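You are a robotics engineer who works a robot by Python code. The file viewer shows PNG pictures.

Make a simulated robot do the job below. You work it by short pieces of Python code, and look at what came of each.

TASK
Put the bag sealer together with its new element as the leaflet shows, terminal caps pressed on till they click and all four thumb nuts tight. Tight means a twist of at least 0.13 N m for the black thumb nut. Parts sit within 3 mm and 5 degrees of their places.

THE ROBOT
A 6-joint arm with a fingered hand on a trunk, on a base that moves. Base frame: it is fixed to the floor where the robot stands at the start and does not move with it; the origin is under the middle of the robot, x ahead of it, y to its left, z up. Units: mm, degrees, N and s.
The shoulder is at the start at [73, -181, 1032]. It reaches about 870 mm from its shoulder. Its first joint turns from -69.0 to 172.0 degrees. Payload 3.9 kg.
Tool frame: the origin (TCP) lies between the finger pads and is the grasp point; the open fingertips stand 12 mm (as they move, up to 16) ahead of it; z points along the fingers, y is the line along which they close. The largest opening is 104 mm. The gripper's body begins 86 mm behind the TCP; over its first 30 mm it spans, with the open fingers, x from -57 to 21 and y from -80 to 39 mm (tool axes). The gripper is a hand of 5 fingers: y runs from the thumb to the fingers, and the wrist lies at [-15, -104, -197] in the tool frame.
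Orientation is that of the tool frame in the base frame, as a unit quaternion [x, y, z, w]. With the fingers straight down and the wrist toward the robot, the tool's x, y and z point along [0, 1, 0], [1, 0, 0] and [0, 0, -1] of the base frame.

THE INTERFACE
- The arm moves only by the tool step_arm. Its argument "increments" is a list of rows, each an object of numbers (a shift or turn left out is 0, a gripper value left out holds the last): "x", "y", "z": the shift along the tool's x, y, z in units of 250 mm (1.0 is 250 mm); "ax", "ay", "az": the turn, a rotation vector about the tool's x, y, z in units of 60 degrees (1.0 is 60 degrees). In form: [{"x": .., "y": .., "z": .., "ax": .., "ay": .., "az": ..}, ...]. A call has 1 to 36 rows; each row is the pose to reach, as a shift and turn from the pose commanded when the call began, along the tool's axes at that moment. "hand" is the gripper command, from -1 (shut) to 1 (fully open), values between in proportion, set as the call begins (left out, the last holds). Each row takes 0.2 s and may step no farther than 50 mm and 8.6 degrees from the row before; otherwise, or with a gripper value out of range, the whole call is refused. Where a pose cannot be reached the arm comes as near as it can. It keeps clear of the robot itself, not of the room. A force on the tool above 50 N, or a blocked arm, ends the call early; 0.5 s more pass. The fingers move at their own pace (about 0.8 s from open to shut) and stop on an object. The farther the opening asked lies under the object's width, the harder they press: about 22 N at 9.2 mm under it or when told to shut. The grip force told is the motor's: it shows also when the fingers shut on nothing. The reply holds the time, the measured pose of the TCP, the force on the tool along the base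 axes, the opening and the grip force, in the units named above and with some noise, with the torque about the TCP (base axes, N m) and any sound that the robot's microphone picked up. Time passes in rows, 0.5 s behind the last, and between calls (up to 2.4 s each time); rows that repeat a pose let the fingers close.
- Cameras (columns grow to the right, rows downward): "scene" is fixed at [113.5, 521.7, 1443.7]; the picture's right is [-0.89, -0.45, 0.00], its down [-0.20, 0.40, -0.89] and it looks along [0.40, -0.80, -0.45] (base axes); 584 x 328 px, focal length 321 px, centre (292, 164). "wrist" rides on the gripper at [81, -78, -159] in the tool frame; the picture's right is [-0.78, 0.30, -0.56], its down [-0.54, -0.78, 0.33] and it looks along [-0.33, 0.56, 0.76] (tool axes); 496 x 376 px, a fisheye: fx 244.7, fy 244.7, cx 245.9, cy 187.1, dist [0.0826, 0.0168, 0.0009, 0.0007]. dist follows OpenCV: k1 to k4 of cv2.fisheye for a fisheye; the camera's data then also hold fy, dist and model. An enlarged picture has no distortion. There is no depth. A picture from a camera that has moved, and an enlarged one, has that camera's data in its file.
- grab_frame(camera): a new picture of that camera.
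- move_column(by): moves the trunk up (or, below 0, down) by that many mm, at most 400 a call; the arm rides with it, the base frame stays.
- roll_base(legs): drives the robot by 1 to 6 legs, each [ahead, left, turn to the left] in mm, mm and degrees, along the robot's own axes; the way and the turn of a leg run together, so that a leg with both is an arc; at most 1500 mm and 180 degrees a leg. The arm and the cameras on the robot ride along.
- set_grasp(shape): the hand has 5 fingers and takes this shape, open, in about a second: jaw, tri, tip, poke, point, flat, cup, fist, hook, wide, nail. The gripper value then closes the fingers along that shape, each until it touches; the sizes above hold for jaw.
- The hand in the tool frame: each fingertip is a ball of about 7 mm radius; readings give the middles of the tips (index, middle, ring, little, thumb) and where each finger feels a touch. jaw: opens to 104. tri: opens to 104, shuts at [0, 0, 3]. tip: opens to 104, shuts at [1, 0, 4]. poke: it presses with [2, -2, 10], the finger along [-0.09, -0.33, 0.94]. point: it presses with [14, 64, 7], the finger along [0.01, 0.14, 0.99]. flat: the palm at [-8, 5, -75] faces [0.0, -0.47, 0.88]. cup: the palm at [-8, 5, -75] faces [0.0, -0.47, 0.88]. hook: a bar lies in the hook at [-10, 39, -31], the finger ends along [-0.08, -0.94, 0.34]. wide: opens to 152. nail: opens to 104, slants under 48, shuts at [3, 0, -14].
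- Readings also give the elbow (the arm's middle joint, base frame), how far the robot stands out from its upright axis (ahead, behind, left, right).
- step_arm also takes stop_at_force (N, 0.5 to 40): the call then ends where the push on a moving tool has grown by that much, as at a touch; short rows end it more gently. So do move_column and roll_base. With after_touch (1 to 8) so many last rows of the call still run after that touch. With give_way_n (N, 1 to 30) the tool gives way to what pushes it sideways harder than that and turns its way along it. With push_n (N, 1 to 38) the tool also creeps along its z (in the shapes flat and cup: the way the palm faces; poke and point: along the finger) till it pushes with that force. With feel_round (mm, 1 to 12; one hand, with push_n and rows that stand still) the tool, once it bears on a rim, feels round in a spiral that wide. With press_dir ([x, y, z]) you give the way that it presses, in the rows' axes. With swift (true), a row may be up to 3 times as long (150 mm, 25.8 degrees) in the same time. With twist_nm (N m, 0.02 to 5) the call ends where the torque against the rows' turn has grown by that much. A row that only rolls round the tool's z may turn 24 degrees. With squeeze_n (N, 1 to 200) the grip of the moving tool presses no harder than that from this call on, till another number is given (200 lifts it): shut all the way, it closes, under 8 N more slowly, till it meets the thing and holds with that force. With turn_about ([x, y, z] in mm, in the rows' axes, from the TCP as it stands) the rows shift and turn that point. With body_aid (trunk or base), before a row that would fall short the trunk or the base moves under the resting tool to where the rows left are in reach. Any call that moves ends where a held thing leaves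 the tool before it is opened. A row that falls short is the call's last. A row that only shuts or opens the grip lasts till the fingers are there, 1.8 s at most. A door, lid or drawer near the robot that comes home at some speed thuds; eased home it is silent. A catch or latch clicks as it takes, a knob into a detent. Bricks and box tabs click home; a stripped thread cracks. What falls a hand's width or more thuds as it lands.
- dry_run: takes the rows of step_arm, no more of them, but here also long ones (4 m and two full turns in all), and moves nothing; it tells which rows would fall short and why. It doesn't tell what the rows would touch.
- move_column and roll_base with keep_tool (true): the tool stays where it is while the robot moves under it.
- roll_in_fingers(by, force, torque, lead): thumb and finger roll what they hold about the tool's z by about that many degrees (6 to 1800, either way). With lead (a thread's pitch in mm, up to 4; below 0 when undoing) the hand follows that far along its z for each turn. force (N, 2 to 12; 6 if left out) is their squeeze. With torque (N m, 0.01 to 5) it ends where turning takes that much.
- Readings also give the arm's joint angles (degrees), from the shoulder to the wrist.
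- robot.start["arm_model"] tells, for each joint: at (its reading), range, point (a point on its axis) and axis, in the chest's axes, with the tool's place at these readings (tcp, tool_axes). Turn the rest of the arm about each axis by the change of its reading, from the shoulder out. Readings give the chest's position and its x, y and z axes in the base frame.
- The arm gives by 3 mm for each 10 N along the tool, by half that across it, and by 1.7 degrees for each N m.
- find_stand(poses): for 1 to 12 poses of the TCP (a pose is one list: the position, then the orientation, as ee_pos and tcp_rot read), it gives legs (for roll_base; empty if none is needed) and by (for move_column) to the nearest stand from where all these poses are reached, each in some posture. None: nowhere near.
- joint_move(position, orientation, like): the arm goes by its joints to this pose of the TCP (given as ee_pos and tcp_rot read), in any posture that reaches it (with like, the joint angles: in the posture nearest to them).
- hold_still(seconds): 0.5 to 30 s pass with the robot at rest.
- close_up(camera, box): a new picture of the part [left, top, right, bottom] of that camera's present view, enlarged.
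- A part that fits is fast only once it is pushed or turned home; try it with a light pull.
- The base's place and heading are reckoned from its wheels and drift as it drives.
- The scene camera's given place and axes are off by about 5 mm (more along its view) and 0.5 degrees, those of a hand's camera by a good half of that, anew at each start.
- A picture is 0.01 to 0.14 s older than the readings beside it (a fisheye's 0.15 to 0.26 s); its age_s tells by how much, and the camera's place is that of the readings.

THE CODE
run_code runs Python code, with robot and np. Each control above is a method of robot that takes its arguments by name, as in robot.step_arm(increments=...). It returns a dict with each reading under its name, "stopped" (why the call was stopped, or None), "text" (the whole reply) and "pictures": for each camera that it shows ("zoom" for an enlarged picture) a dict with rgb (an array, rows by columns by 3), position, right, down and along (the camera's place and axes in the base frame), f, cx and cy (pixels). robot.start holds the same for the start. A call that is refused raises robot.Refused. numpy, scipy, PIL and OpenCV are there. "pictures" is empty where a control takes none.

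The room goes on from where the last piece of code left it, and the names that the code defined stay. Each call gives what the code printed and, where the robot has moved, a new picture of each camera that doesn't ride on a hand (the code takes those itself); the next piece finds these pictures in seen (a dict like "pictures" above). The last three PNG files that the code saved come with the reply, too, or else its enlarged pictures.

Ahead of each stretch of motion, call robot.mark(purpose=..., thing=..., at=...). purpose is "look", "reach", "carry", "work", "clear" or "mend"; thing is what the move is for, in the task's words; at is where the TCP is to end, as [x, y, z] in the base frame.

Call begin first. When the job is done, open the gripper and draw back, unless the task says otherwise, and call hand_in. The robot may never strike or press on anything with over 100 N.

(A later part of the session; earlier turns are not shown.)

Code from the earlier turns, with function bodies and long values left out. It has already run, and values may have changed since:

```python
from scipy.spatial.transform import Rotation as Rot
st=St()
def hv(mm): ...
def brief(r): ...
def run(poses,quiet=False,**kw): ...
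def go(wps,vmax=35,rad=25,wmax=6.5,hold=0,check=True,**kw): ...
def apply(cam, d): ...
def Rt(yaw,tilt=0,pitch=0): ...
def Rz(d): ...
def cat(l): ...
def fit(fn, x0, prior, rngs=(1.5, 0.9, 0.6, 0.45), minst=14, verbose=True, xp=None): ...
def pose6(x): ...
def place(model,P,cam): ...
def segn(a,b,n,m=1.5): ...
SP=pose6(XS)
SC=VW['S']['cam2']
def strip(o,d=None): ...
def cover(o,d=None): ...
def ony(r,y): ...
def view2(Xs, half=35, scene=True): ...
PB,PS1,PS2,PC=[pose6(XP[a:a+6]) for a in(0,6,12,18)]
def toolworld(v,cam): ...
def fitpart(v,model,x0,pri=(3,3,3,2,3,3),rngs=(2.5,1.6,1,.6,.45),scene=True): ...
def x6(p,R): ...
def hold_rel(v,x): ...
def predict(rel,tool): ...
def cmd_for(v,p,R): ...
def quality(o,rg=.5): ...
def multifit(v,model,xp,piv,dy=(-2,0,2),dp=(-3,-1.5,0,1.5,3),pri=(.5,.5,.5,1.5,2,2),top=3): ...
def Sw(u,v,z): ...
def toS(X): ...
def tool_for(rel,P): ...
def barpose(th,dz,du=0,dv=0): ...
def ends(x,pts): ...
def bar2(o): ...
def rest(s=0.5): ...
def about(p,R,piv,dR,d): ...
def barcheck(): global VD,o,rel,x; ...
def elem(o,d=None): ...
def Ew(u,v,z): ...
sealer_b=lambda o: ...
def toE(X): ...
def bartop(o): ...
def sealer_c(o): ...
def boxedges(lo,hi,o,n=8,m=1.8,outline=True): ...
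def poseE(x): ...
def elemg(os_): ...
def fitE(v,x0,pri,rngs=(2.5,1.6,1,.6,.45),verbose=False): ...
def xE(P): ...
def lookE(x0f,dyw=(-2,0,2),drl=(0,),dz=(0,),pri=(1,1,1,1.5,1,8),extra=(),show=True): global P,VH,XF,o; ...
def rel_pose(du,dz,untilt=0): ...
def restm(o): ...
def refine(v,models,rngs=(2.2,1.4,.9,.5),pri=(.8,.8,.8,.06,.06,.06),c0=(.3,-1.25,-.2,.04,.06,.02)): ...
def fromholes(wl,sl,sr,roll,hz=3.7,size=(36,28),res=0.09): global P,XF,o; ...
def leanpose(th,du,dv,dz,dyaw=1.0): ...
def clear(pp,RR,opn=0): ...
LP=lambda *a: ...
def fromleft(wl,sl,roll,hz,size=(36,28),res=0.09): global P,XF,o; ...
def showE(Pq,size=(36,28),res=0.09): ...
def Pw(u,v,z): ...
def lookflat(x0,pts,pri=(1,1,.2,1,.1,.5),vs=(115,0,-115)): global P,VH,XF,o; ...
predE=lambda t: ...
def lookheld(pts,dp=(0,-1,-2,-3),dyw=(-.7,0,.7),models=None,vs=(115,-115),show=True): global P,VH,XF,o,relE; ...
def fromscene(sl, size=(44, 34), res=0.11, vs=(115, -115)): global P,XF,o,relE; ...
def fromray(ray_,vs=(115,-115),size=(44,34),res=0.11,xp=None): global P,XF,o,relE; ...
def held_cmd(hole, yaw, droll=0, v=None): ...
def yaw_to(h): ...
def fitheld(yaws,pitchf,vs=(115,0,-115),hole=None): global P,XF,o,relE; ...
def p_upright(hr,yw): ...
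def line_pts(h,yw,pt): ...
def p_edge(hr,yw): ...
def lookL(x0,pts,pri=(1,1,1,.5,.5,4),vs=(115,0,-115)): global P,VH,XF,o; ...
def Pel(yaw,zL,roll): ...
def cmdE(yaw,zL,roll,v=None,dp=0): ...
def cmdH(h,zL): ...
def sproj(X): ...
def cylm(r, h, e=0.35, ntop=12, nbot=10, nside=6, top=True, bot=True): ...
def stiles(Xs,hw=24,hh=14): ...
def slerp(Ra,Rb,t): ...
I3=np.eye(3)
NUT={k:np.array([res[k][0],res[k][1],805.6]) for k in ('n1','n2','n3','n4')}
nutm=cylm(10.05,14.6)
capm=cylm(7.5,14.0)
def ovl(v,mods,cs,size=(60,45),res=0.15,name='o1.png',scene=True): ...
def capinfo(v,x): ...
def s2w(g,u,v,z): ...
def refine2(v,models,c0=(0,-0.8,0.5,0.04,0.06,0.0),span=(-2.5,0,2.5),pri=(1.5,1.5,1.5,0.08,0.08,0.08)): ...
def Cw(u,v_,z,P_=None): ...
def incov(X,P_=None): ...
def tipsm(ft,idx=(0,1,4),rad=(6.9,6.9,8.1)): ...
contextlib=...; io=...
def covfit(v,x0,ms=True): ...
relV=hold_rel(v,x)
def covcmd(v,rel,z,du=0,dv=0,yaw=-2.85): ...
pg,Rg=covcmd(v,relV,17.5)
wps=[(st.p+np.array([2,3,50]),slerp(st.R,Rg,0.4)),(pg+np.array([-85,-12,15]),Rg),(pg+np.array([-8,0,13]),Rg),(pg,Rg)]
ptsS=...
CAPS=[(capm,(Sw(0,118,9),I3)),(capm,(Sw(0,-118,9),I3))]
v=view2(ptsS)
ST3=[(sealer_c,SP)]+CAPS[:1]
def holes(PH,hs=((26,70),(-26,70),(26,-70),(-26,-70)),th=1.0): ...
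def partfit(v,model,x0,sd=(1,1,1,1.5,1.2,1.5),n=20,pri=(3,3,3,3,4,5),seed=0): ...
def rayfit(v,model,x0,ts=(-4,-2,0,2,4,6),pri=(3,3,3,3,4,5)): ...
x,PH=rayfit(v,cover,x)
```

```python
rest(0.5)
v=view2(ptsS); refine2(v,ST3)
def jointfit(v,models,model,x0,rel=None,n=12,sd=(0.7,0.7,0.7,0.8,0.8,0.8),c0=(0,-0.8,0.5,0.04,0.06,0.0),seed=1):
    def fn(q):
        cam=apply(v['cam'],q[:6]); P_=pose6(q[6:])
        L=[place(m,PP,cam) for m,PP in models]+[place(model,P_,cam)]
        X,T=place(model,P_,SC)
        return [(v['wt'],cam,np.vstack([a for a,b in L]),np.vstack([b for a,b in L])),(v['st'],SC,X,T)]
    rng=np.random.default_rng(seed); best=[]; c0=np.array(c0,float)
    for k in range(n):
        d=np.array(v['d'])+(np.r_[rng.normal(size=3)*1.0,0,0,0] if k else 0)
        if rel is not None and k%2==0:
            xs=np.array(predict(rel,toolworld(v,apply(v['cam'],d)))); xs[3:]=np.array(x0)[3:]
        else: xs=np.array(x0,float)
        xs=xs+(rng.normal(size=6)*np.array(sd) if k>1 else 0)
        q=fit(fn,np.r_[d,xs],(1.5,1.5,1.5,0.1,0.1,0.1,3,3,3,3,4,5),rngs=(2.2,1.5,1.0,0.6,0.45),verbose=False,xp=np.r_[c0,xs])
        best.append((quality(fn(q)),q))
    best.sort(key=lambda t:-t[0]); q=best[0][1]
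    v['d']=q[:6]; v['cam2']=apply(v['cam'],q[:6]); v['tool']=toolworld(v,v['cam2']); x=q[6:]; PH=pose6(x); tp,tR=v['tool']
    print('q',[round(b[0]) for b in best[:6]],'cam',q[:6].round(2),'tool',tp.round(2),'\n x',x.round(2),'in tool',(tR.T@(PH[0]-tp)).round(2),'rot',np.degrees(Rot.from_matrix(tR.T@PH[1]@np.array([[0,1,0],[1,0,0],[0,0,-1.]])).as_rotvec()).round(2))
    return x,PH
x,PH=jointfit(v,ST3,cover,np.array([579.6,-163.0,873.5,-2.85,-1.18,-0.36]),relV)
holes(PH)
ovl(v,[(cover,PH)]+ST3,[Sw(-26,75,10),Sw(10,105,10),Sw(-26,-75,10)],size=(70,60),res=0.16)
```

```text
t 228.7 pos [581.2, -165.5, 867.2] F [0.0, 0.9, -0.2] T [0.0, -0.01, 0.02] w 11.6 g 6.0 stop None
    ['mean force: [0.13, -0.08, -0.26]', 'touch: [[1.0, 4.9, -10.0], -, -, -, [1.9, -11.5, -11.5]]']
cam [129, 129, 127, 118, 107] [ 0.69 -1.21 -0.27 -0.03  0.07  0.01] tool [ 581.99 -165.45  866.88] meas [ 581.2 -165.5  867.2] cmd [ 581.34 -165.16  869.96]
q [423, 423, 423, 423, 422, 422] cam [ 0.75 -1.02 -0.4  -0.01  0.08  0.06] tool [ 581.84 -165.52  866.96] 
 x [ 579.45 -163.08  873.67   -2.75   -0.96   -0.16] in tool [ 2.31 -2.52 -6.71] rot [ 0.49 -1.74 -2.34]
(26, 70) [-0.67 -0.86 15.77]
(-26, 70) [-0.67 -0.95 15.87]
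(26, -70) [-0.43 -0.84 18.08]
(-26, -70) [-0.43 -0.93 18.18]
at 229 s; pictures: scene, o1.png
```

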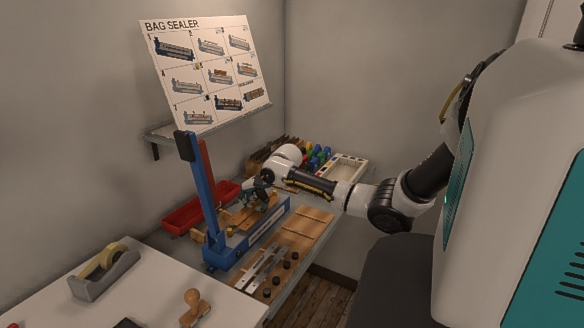

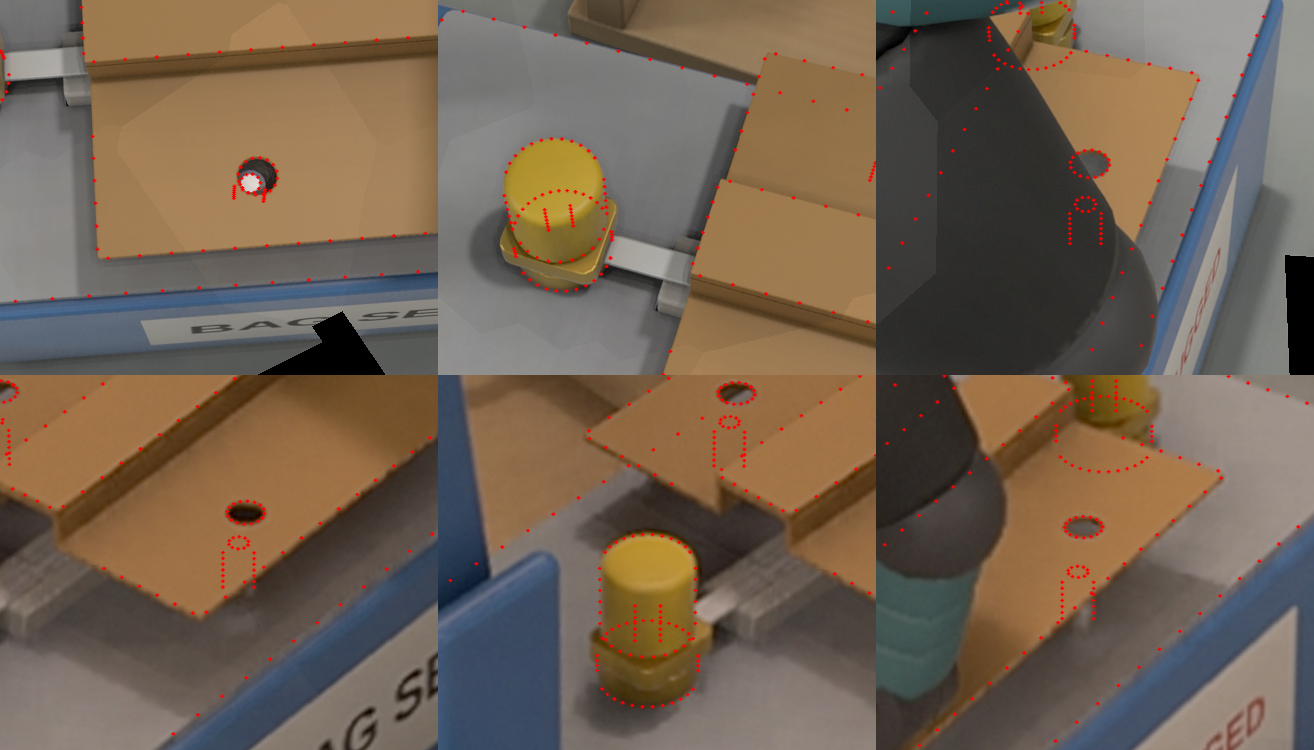

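```python
relV=hold_rel(v,x)
wps=[covcmd(v,relV,14.0),covcmd(v,relV,8.0)]
go(wps,vmax=2.2,rad=1,wmax=1,hold=4,stop_at_force=2.5)
v=view2(ptsS); refine2(v,ST3)
x,PH=jointfit(v,ST3,cover,predict(relV,v['tool']),relV,n=8)
holes(PH)
ovl(v,[(cover,PH)]+ST3,[Sw(-26,75,8),Sw(20,85,8),Sw(-26,-75,8)],size=(70,60),res=0.16)
```

```text
t 230.8 pos [583.3, -163.2, 858.2] F [-0.4, 0.2, 0.2] T [-0.01, 0.01, -0.02] w 11.4 g 5.6 stop stopped in row 8: the force on the tool changed by as much as was asked; the commanded pose now lies on the row's line, as far along as the tool got
    ['touch: [[2.6, 3.3, -10.1], -, -, -, [1.6, -11.4, -12.5]]', "joints allow a turn about the tool's z of: [100.0, -60.0]", "stopped in row 8: the force on the tool changed by as much as was asked; the commanded pose now lies on the row's line, as far along as the tool got"]
cam [151, 151, 145, 141, 107] [ 0.25 -0.42  1.05 -0.02 -0.17 -0.06] tool [ 583.67 -164.04  859.54] meas [ 583.3 -163.2  858.2] cmd [ 583.3 -163.2  858.2]
q [441, 441, 441, 440, 440, 440] cam [ 0.02 -0.05  0.93  0.12 -0.07 -0.01] tool [ 583.72 -164.04  859.63] 
 x [ 580.93 -161.86  866.09   -2.82   -0.46    0.27] in tool [ 2.11 -2.88 -6.44] rot [ 1.14 -2.03 -2.28]
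(26, 70) [0.77 0.42 8.59]
(-26, 70) [0.77 0.39 9.08]
(26, -70) [0.86 0.43 9.68]
(-26, -70) [ 0.87  0.4  10.18]
at 231 s; pictures: scene, o1.png
```

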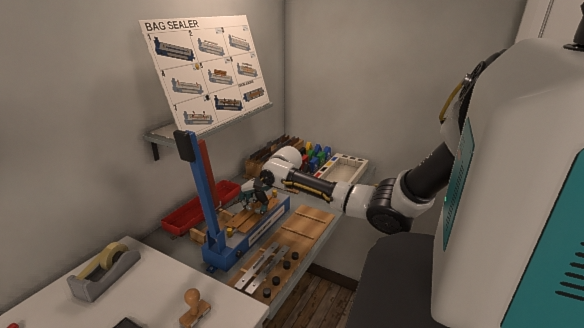

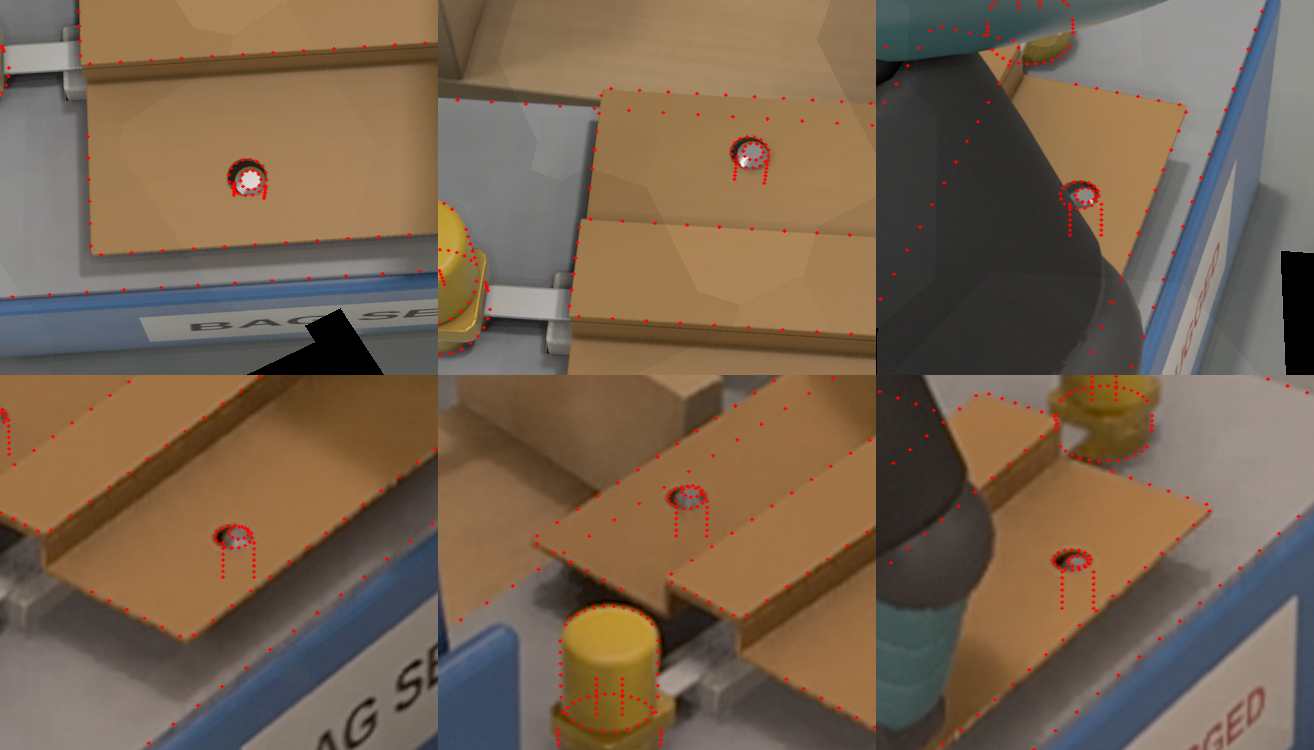

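```python
relV=hold_rel(v,x)
a=covcmd(v,relV,10.0,du=-0.2,dv=-0.1); b=covcmd(v,relV,0.3,du=-0.2,dv=-0.1)
r=run([a,a],quiet=True)
go([b],vmax=2.0,wmax=1,hold=3,stop_at_force=3)
rest(0.5)
v=view2(ptsS); refine2(v,ST3)
x,PH=jointfit(v,ST3,cover,predict(relV,v['tool']),relV,n=8)
holes(PH)
ovl(v,[(cover,PH)]+ST3,[Sw(-26,75,4),Sw(20,85,4),Sw(-26,-75,4)],size=(70,60),res=0.16)
```

```text
t 233.6 pos [582.1, -164.7, 850.7] F [0.8, 0.1, 2.2] T [-0.01, 0.02, -0.02] w 11.2 g 6.0 stop None
    ['mean force: [0.3, 0.02, 1.39]', 'touch: [[1.2, 4.0, -10.1], -, -, -, [1.0, -10.8, -12.5]]', "joints allow a turn about the tool's z of: [100.0, -60.0]"]
t 234.1 pos [581.9, -164.9, 850.7] F [0.1, 0.7, 2.6] T [0.0, 0.0, 0.02] w 11.2 g 5.6 stop None
    ['mean force: [1.08, 0.49, 2.07]', 'touch: [[0.4, 5.2, -10.5], -, -, -, [1.0, -10.2, -11.7]]']
cam [178, 178, 178, 176, 136] [-0.7  -1.42  0.8   0.09  0.04  0.  ] tool [ 582.31 -164.36  850.5 ] meas [ 581.9 -164.9  850.7] cmd [ 582.36 -163.63  848.13]
q [462, 462, 462, 462, 462, 461] cam [-0.64 -1.48  0.8   0.07  0.02 -0.01] tool [ 582.3  -164.36  850.52] 
 x [ 579.55 -162.34  856.69   -2.71    0.     -0.16] in tool [ 1.99 -2.78 -6.18] rot [ 1.24 -2.   -2.37]
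(26, 70) [-0.74 -0.07 -0.04]
(-26, 70) [-0.74 -0.19  0.06]
(26, -70) [-0.4  -0.06 -0.08]
(-26, -70) [-0.4  -0.19  0.02]
at 234 s; pictures: scene, o1.png
```

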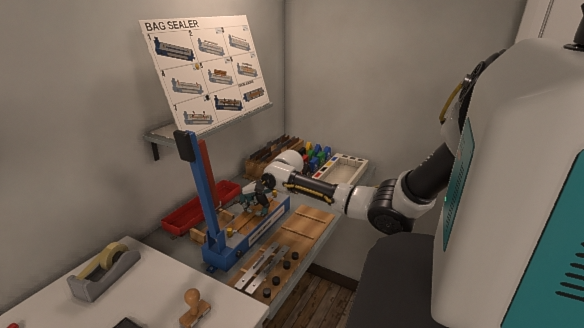

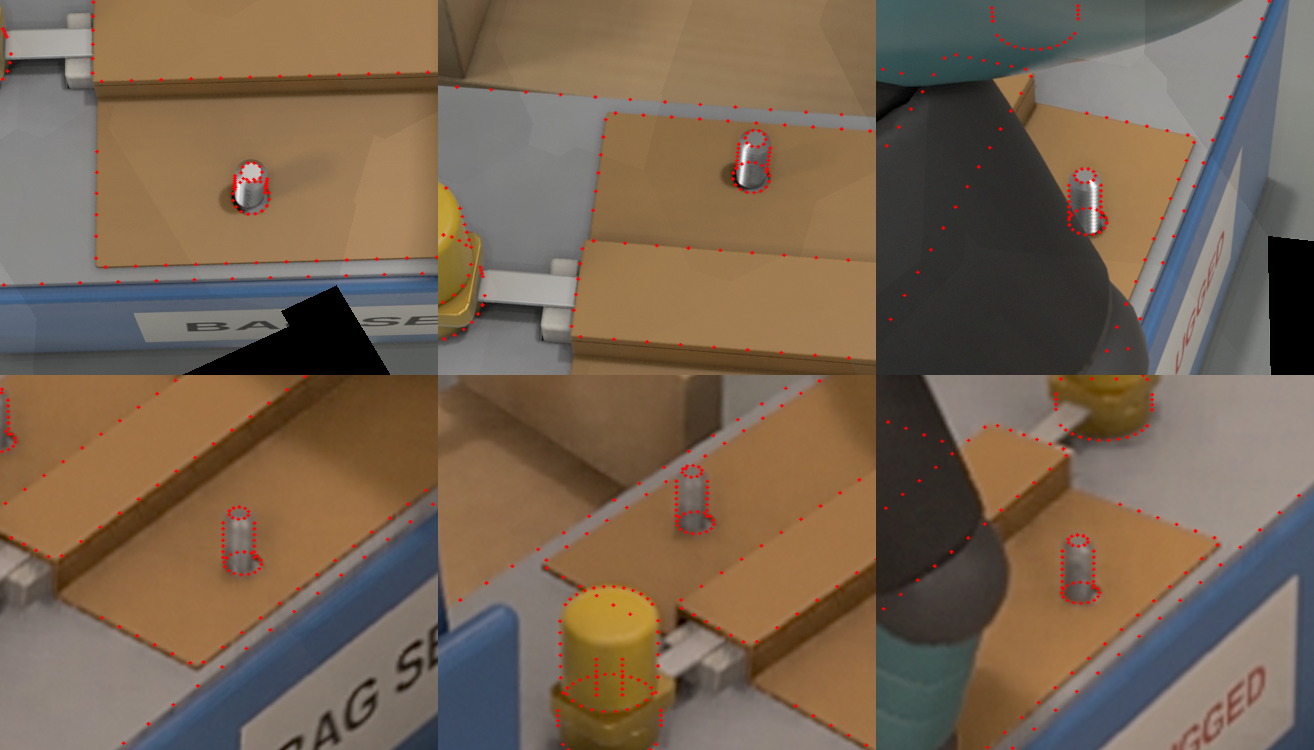

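```python
PCV=PH
robot.mark(purpose='clear',thing='cover',at=(st.p+np.array([0,0,30])).round(0).tolist())
p0=st.p+np.array([0,0,2.5])
r=run([(p0,st.R)]*3,hand=hv(26),squeeze_n=7)
Rg=Rt(-2.85,3,0)
fin2=PS2[0]+np.array([0,0,9.3])
hov=fin2-Rg@np.array([0.5,0,3.3])+np.array([-1,0,30])
wps=[(st.p+np.array([0,0,32]),st.R),(np.array([500,-80,885.]),Rg),(hov+np.array([4,-4,12]),Rg),(hov,Rg)]
robot.mark(purpose='reach',thing='metal strip (first)',at=(hov-np.array([0,0,30])).round(0).tolist())
go(wps,vmax=32,rad=20,hold=0)
r=robot.set_grasp(shape='tri'); st.r=r; brief(r)
r=run([(st.p-np.array([0,0,k]),st.R) for k in (0,0,1,4,7,9,9,9,9)],hand=hv(11))
print(np.array(r['fingertips']))
def Tw(P_,u,v_,z): return P_[0]+P_[1]@np.array([u,v_,z],float)
ptsT=[Tw(PS2,0,70,0),Tw(PS1,0,70,0),Tw(PS2,0,-70,0),Tw(PS1,0,-70,0),Tw(PS2,0,25,8),Tw(PS2,0,-20,8),Tw(PS1,0,25,8),Tw(PS2,12,0,30),Tw(PS2,-12,0,30),Tw(PS2,15,92,0),Tw(PS2,0,-92,0)]+[NUT[k]+[0,0,7] for k in NUT]+[Sw(-40,140,0),Sw(-40,100,0),Sw(0,118,15)]
v=view2(ptsT)
MODT=[(nutm,(NUT[k],I3)) for k in NUT]+[(strip,PS1),(strip,PS2),(sealer_c,SP)]
refine2(v,MODT)
x,oo=fitpart(v,strip,x6(*PS2),pri=(1,1,0.5,1,0.5,0.5)); print(x6(*PS2))
tp,tR=v['tool']; ft=np.array(st.r['fingertips'])
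for i in (0,1,4): print(i,incov(tp+tR@ft[i],PS2).round(2))
ovl(v,MODT+[(tipsm(ft),v['tool'])],[Tw(PS2,0,0,18),Tw(PS2,0,70,0)],size=(90,70),res=0.14)
```

```text
t 235.2 pos [582.3, -163.9, 851.5] F [0.0, 0.3, -0.1] T [0.02, -0.04, -0.02] w 26.7 g 0.0 stop None
    ['mean force: [0.0, -0.28, -0.09]', "joints allow a turn about the tool's z of: [100.0, -60.0]"]
t 238.1 pos [445.2, -27.0, 860.9] F [0.2, 0.1, -0.4] T [0.01, 0.01, -0.01] w 26.5 g 0.0 stop None
    ["joints allow a turn about the tool's z of: [0.0, -120.0]"]
t 239.0 pos [445.5, -26.6, 860.6] F [0.8, -0.3, 0.3] T [0.0, -0.02, 0.03] w 93.9 g 0.1 stop None
t 242.7 pos [448.3, -27.5, 850.0] F [-0.1, 0.1, -1.0] T [0.0, -0.03, 0.01] w 10.8 g 0.1 stop None
    ['mean force: [-0.09, -0.29, -0.11]', "joints allow a turn about the tool's z of: [0.0, -120.0]"]
[[  8.5  13.5   3.6]
 [ -9.5  12.6   4.6]
 [-25.3  -7.1 -54.9]
 [-35.1  -7.9 -62.2]
 [  0.1 -13.5   2.7]]
cam [256, 256, 256, 256, 221] [ 0.46 -0.75  0.43  0.19  0.06  0.04] tool [448.94 -27.32 850.18] meas [448.3 -27.5 850. ] cmd [447.81 -26.51 848.58]
fit [(82, 128, 0.03), (105, 128, 0.05)]
part [449.07 -26.06 814.85  -2.78   0.05  -0.25] sd [0.03 0.03 0.06 0.02 0.03 0.15]
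[449.01 -26.02 814.99  -2.82  -0.01  -0.19]
0 [13.79  7.17 32.31]
1 [ 12.92 -10.82  31.24]
4 [-13.23  -1.19  31.79]
at 243 s; pictures: scene, o1.png
```

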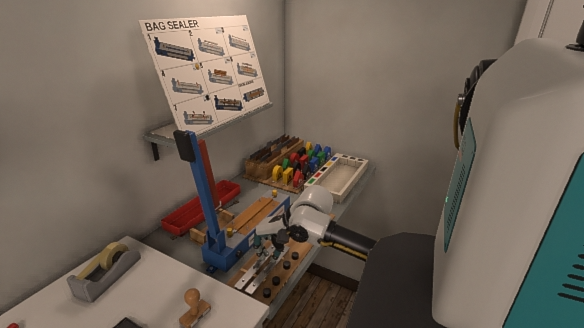

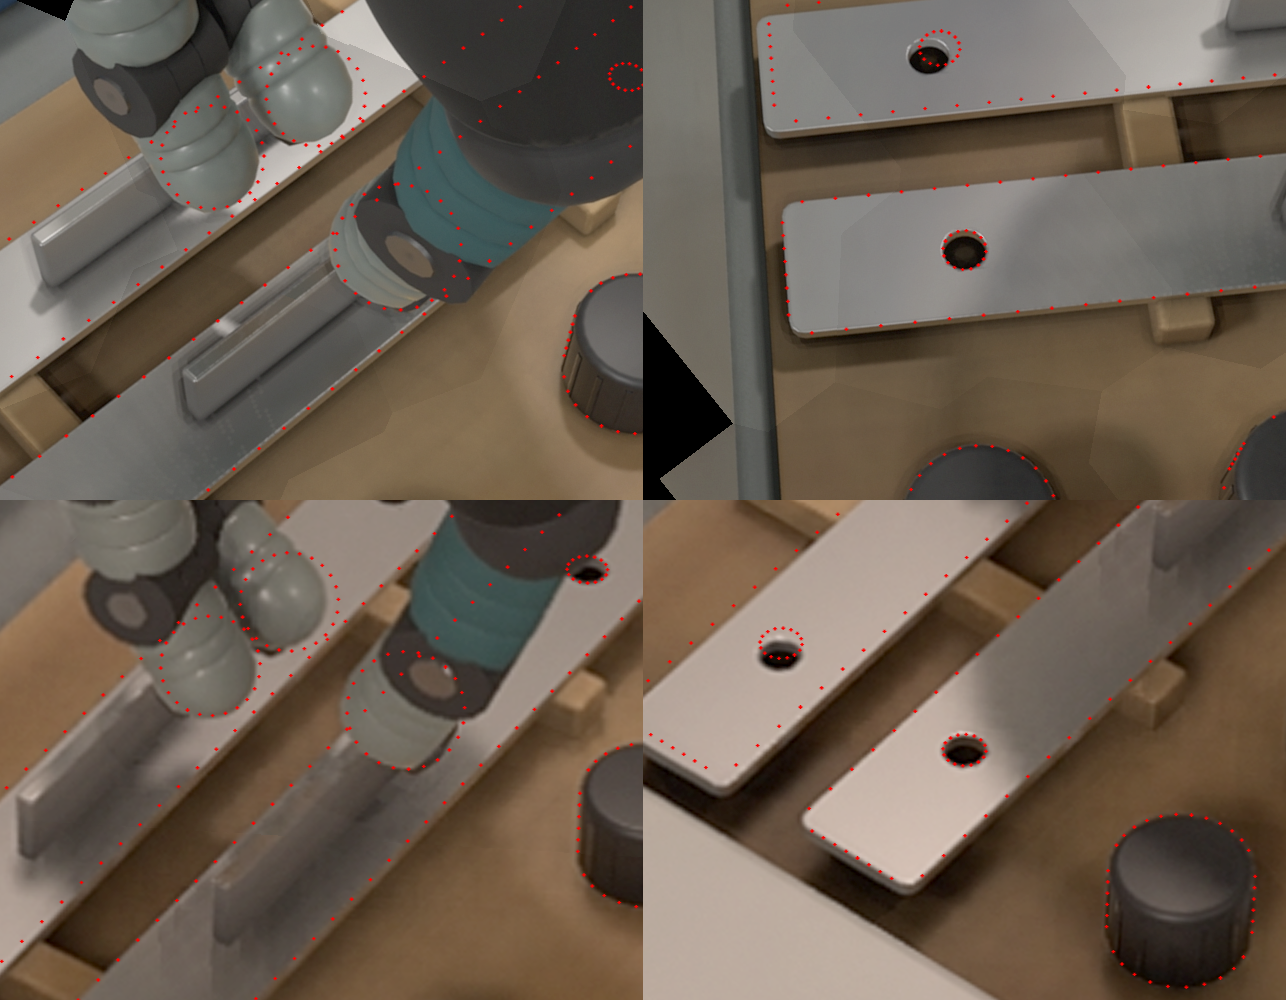

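```python
PS2=pose6(x)
x1,_=partfit(v,strip,x6(*PS1)+np.array([-1,1.5,0,0,0,0]),sd=(0.7,0.7,0.1,0.5,0.1,0.1),n=6,pri=(2,2,0.3,1,0.3,0.3)); PS1=pose6(x1)
MODT=[(nutm,(NUT[k],I3)) for k in NUT]+[(strip,PS1),(strip,PS2),(sealer_c,SP)]
refine2(v,MODT,span=(0,))
def finm(t,L,h):
    def m(o):
        r_=boxedges(np.array([-t/2,-L/2,0]),np.array([t/2,L/2,h]),o,n=8)
        return cat(r_) if isinstance(r_,list) else r_
    return m
def fn(q):
    out=[]
    for tl,cam in ((v['wt'],v['cam2']),(v['st'],SC)):
        L=[place(finm(*q),P_,cam) for P_ in (PS1,PS2)]
        out.append((tl,cam,np.vstack([a for a,b in L]),np.vstack([b for a,b in L])))
    return out
for h0 in (11,13,14.5):
    q=fit(fn,[3,50,h0],[1,3,3],rngs=(2,1.3,0.8,0.5),verbose=False,minst=8); print(q.round(2),quality(fn(q)))
q=fit(fn,[3,50,13],[1,3,3],rngs=(2,1.3,0.8,0.5),verbose=False,minst=8)
ovl(v,[(finm(*q),PS1),(finm(*q),PS2),(strip,PS1),(strip,PS2)],[Tw(PS2,0,18,7),Tw(PS1,0,18,7)],size=(40,36),res=0.07)
```

```text
q [178, 178, 178, 178, 178, 178] x [481.73 -25.79 815.13  -2.18   0.01  -0.08] in tool [ 3.14 30.68 36.81] rot [ 3.09 -0.04 -0.72]
cam [317, 317, 316] [ 0.48 -0.65  0.45  0.21  0.06  0.05] tool [448.93 -27.35 850.13] meas [448.3 -27.5 850. ] cmd [447.81 -26.51 848.58]
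[ 2.42 49.79 13.25] 68.11972497144411
[ 2.41 49.8  13.36] 68.62317790753414
[ 2.4  49.8  13.38] 68.37654602129305
at 243 s; pictures: o1.png
```

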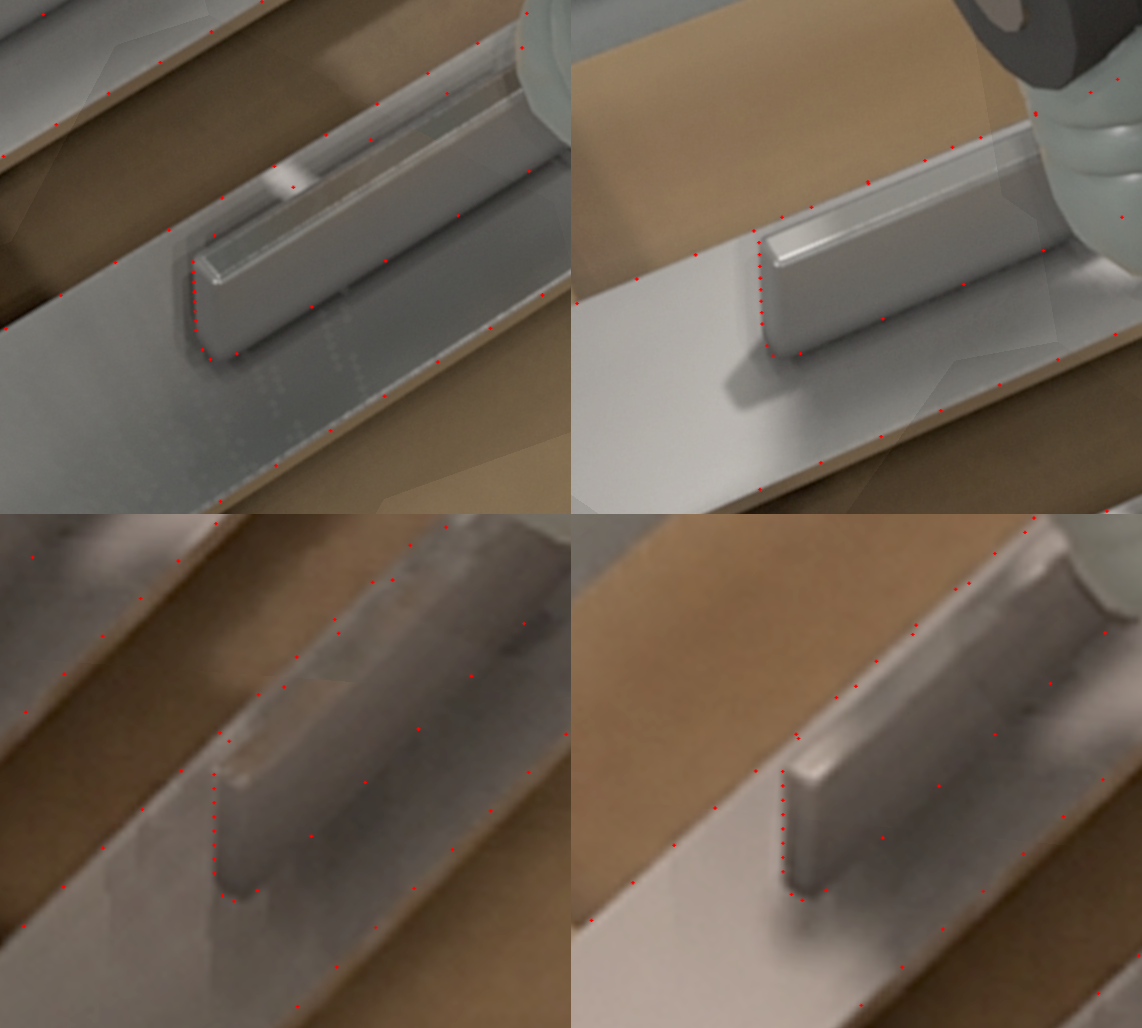

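```python
d=PS2[1]@np.array([-0.6,1.4,-22.6])
go([(st.p+np.r_[d[:2],-10],st.R),(st.p+d,st.R)],vmax=8,rad=4,hold=3,stop_at_force=3)
v=view2(ptsT); refine2(v,MODT,span=(0,))
tp,tR=v['tool']; ft=np.array(st.r['fingertips'])
for i in (0,1,4): print(i,incov(tp+tR@ft[i],PS2).round(2))
FIN=finm(2.5,50,12)
ovl(v,[(FIN,PS2),(strip,PS2),(tipsm(ft),v['tool'])],[Tw(PS2,0,0,10)],size=(80,55),res=0.1)
```

```text
t 244.6 pos [446.5, -27.1, 826.2] F [0.6, 0.6, 0.3] T [-0.01, 0.0, 0.02] w 10.8 g 0.1 stop None
    ['mean force: [-0.03, -0.37, -0.15]', "joints allow a turn about the tool's z of: [0.0, -130.0]"]
cam [321, 321, 321] [ 0.21 -0.12  0.55  0.09  0.05  0.09] tool [447.22 -26.92 825.99] meas [446.5 -27.1 826.2] cmd [447.38 -25.07 825.98]
0 [11.93  7.54  8.27]
1 [ 11.05 -10.46   7.21]
4 [-15.1   -0.81   7.75]
at 245 s; pictures: scene, o1.png
```

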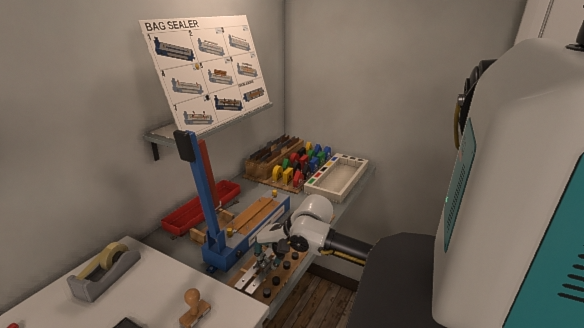

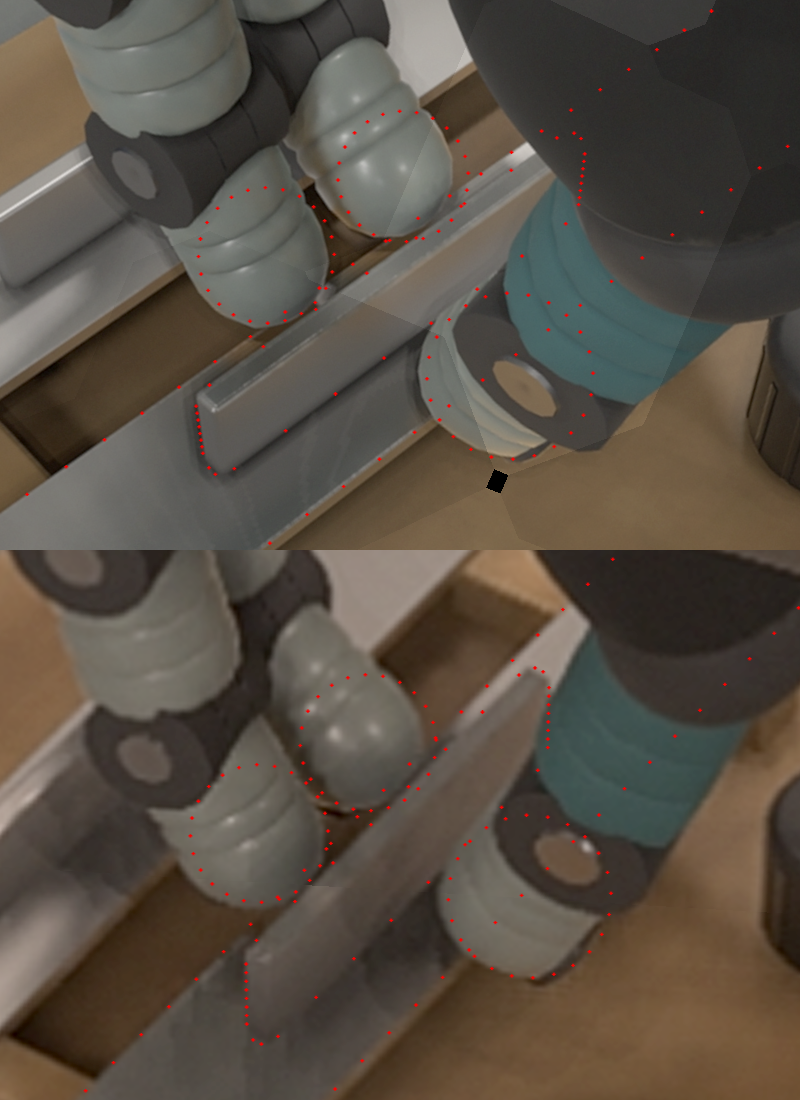

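```python
d=PS2[1]@np.array([1.4,0.9,1.1])
r=run([(st.p+d,st.R)]*2,quiet=True)
r=run([(st.p,st.R)]*7,hand=-1,squeeze_n=7)
v=view2(ptsT); MODT2=[m for m in MODT if m[1] is not PS2]; refine2(v,MODT2,span=(0,))
x,PH=partfit(v,strip,x6(*PS2),sd=(0.7,0.5,0.3,1,0.3,2),n=6)
tp,tR=v['tool']; ft=np.array(st.r['fingertips'])
for i in (0,1,4): print(i,incov(tp+tR@ft[i],PH).round(2))
ovl(v,[(FIN,PH),(strip,PH),(tipsm(ft),v['tool'])],[Tw(PS2,0,0,10),Tw(PS2,0,70,0)],size=(70,50),res=0.12)
```

```text
t 247.0 pos [449.0, -25.6, 828.2] F [0.2, -0.5, 0.2] T [0.03, 0.01, 0.0] w 0.5 g 6.9 stop None
    ['mean force: [0.03, -0.07, 0.19]', 'touch: [[8.3, 1.9, 4.4], [-8.3, 0.8, 4.0], -, -, [-0.5, -2.8, 4.6]]', "joints allow a turn about the tool's z of: [0.0, -130.0]"]
cam [235, 235, 235] [ 0.49 -0.62  2.07  0.13  0.    0.09] tool [449.3  -25.74 826.62] meas [449.  -25.6 828.2] cmd [448.81 -24.24 827.09]
q [112, 112, 112, 112, 112, 98] x [449.82 -26.45 815.11  -2.42   0.06  -3.15] in tool [-0.7  -0.09 11.53] rot [ 0.05  0.03 -0.47]
0 [6.56 9.25 7.53]
1 [ 7.12 -7.26  7.54]
4 [-6.51  0.66  8.12]
at 247 s; pictures: scene, o1.png
```

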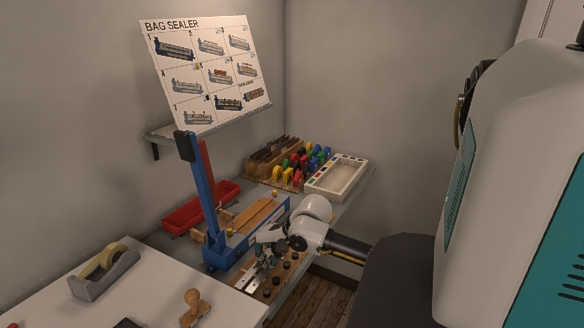

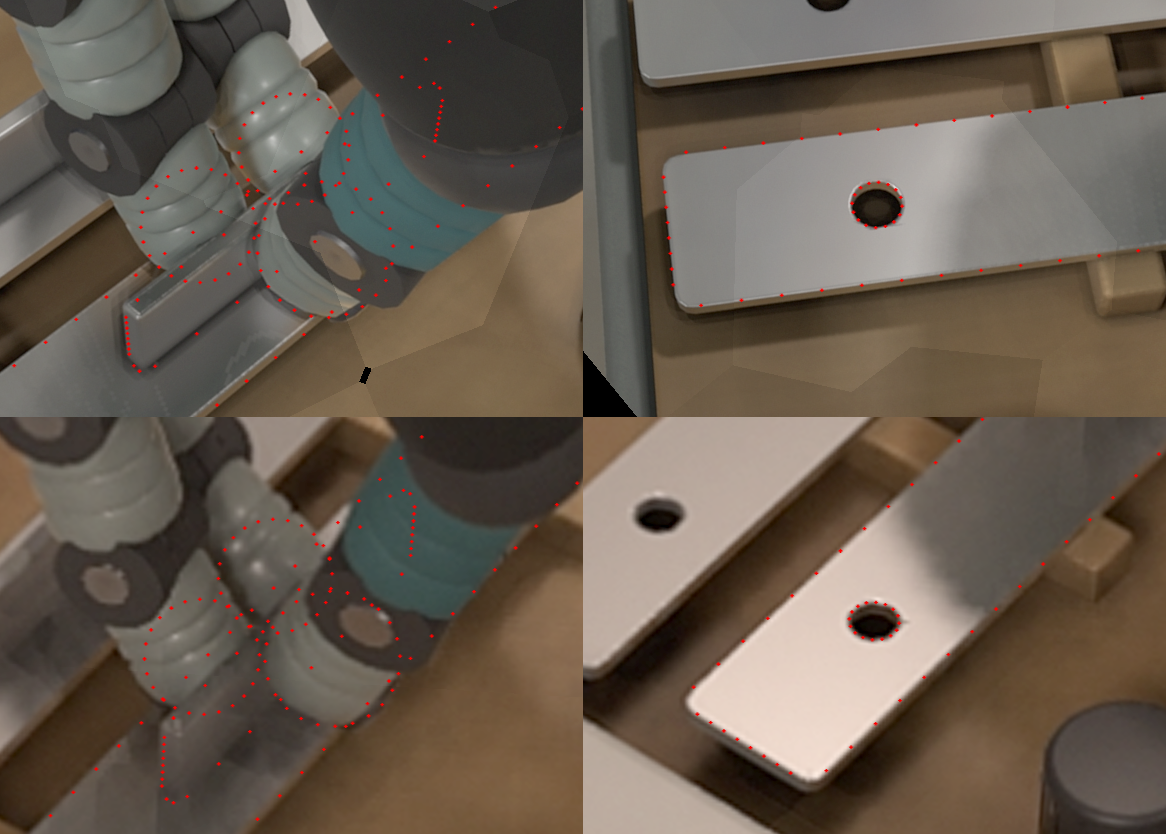

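```python
relV=hold_rel(v,x)
def stripcmd(v,rel,u,z,dv=0,yaw=-2.85,roll=0):
    Pt=(Sw(u,dv,z),SP[1]@Rz(yaw+2.85)@Rot.from_rotvec([0,np.radians(roll),0]).as_matrix())
    return cmd_for(v,*tool_for(rel,Pt))
pg,Rg=stripcmd(v,relV,26,19.5,roll=-1.5)
wps=[(st.p+np.array([0,-2,42]),st.R),(np.array([490,-140,903.]),Rg),(pg+np.array([-10,0,13]),Rg),(pg,Rg)]
robot.mark(purpose='carry',thing='metal strip (first)',at=Sw(26,0,15).round(0).tolist())
go(wps,vmax=24,rad=25,hold=4)
def ptsU(u): return [Sw(u,70,14),Sw(-u,70,6),Sw(u,-70,14),Sw(-u,-70,6),Sw(u,95,17),Sw(u,35,20),Sw(u,0,20),Sw(-37,35,0),Sw(-37,-35,0),Sw(0,40,8),Sw(0,90,8),Sw(-37,95,0),Sw(u,-95,17),Sw(0,118,12),Sw(30,150,0),Sw(-30,150,0),Sw(-38,120,0),Sw(38,120,0),Sw(-38,0,0),Sw(-37,-95,0)]
v=view2(ptsU(26)); ST4=ST3+[(cover,PCV)]; refine2(v,ST4)
x,PH=jointfit(v,ST4,strip,predict(relV,v['tool']),relV,n=10)
def sholes(PH,u,th=2.0):
    for b in (70,-70): print(b,(toS(PH[0]+PH[1]@np.array([0,b,-th]))-np.array([u,b,0])).round(2))
sholes(PH,26)
ovl(v,[(strip,PH),(FIN,PH)]+ST4,[Sw(20,75,12),Sw(26,10,20),Sw(20,-75,12)],size=(70,60),res=0.16)
```

```text
t 251.6 pos [605.5, -160.9, 888.8] F [-0.1, 0.1, -1.3] T [-0.01, -0.03, 0.02] w 0.4 g 6.5 stop None
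    ['mean force: [0.06, 0.08, -0.46]', 'touch: [[8.4, 2.3, 5.4], [-9.3, 0.8, 4.1], -, -, [-0.3, -1.8, 4.6]]', "joints allow a turn about the tool's z of: [100.0, -60.0]"]
cam [245, 245, 245, 242, 238] [ 0.71 -1.78  0.51  0.09 -0.05 -0.31] tool [ 606.44 -160.77  888.44] meas [ 605.5 -160.9  888.8] cmd [ 605.28 -161.3   887.31]
q [375, 375, 374, 374, 374, 374] cam [ 0.6  -1.26  0.29  0.23  0.02 -0.25] tool [ 606.35 -160.81  888.57] 
 x [ 606.07 -161.39  877.56   -3.01    0.78   -6.48] in tool [-0.58 -0.63 11.  ] rot [-4.47  0.85 -0.06]
70 [ 0.33  2.15 20.72]
-70 [ 0.05  2.17 18.78]
at 252 s; pictures: scene, o1.png
```

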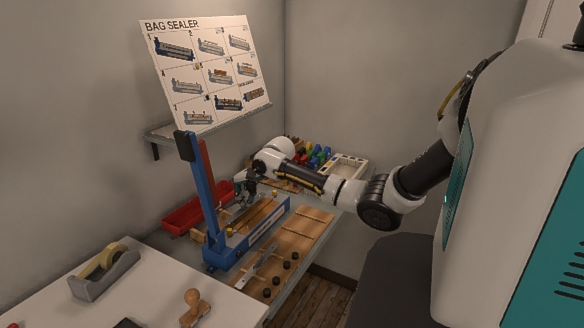

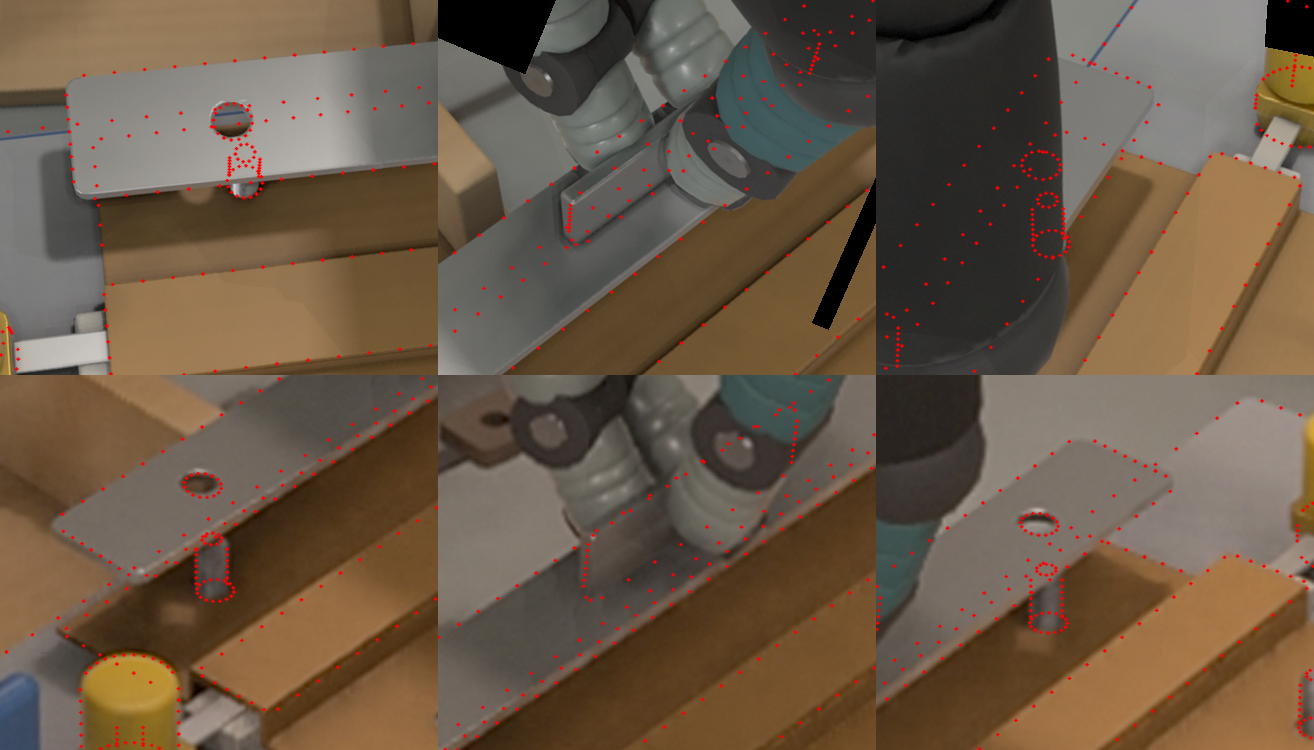

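```python
def stripF(o):
    a=strip(o); t,L,h=2.5,50,12
    b=FIN(o)
    c=cat([segn((-t/2,25,h),(-t/2,8,h),8,0.5),segn((-t/2,25,1),(-t/2,25,h),6,0.5)])
    return np.vstack([a[0],b[0],c[0]]),np.vstack([a[1],b[1],c[1]])
x0=x.copy(); x0[5]=-1.5
x,PH=jointfit(v,ST4,stripF,x0,None,n=10,sd=(0.4,0.4,0.4,0.3,0.3,2))
sholes(PH,26)
ovl(v,[(stripF,PH)],[Sw(26,75,20),Sw(26,15,24),Sw(26,-75,18)],size=(50,45),res=0.115)
```

```text
q [416, 413, 413, 412, 412, 412] cam [ 0.44 -1.34  0.26  0.22  0.07 -0.23] tool [ 606.37 -160.75  888.6 ] 
 x [ 606.41 -160.92  878.17   -2.95    0.74    0.08] in tool [-0.15 -0.32 10.43] rot [ 2.11  0.83 -0.16]
70 [ 0.4   2.64 21.27]
-70 [ 0.16  2.65 19.42]
at 252 s; pictures: o1.png
```

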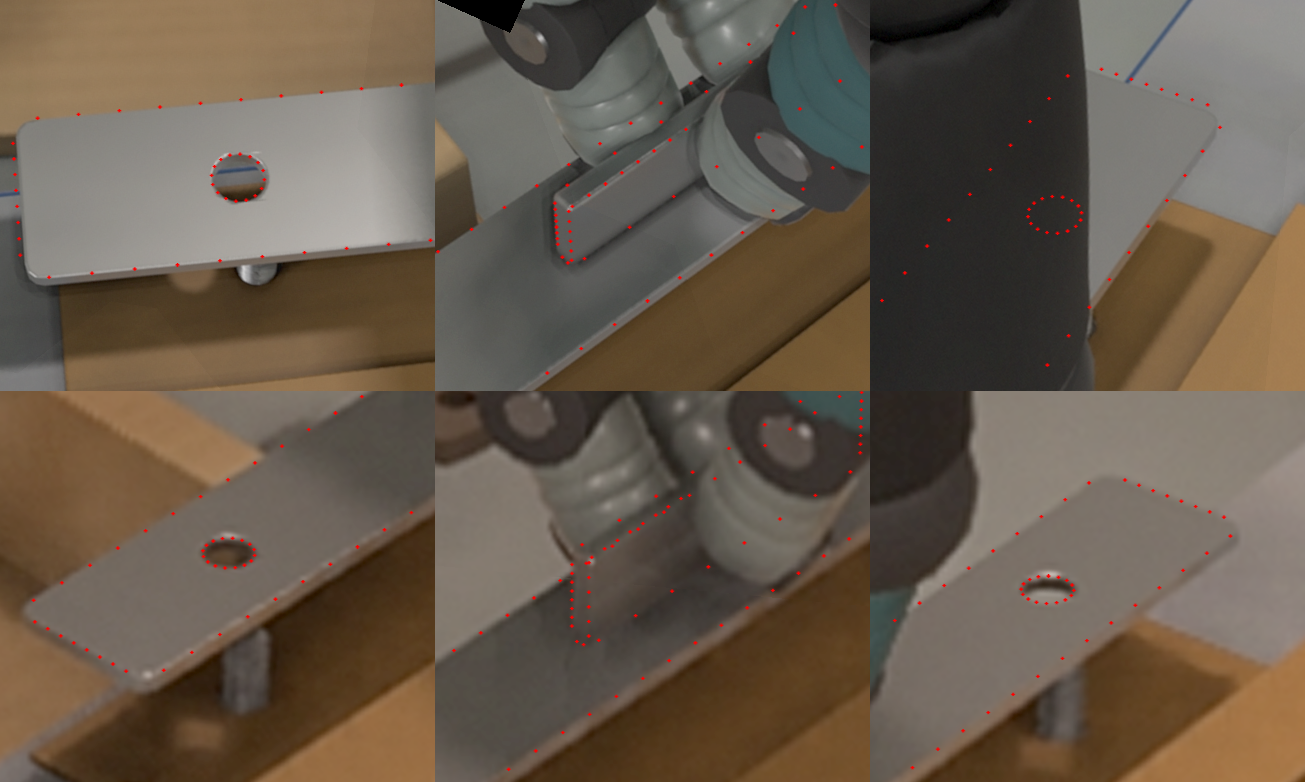

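```python
relV=hold_rel(v,x)
wps=[stripcmd(v,relV,26,17),stripcmd(v,relV,26,10)]
go(wps,vmax=2.6,rad=1,wmax=1,hold=4,stop_at_force=2.5)
if st.r['stopped']: rest(0.5)
v=view2(ptsU(26)); refine2(v,ST4,span=(0,))
x,PH=jointfit(v,ST4,stripF,predict(relV,v['tool']),relV,n=6,sd=(0.4,0.4,0.4,0.3,0.3,1))
sholes(PH,26)
ovl(v,[(stripF,PH),(sealer_c,SP)],[Sw(26,75,10),Sw(26,15,14),Sw(26,-75,10)],size=(50,45),res=0.115)
```

```text
t 254.1 pos [605.7, -163.5, 876.7] F [1.0, 0.6, -0.3] T [0.01, 0.0, 0.01] w 0.3 g 7.7 stop None
    ['mean force: [-0.35, 0.2, -0.48]', 'touch: [[7.8, 1.3, 4.1], [-8.3, 0.5, 3.0], -, -, [0.2, -3.0, 4.1]]', "joints allow a turn about the tool's z of: [100.0, -60.0]"]
cam [269, 268, 266] [ 1.23 -1.33 -0.57  0.08 -0.   -0.17] tool [ 605.15 -163.19  876.51] meas [ 605.7 -163.5  876.7] cmd [ 604.86 -163.77  874.96]
q [415, 413, 404, 404, 403, 403] cam [ 1.04 -1.39 -0.59  0.07  0.05 -0.17] tool [ 605.15 -163.14  876.52] 
 x [ 605.85 -164.02  864.4    -3.16   -1.3    -1.98] in tool [-0.64  0.29 12.15] rot [ 0.19 -0.36  0.01]
70 [ 0.28 -0.57  5.  ]
-70 [-0.52 -0.53  8.15]
at 254 s; pictures: scene, o1.png
```

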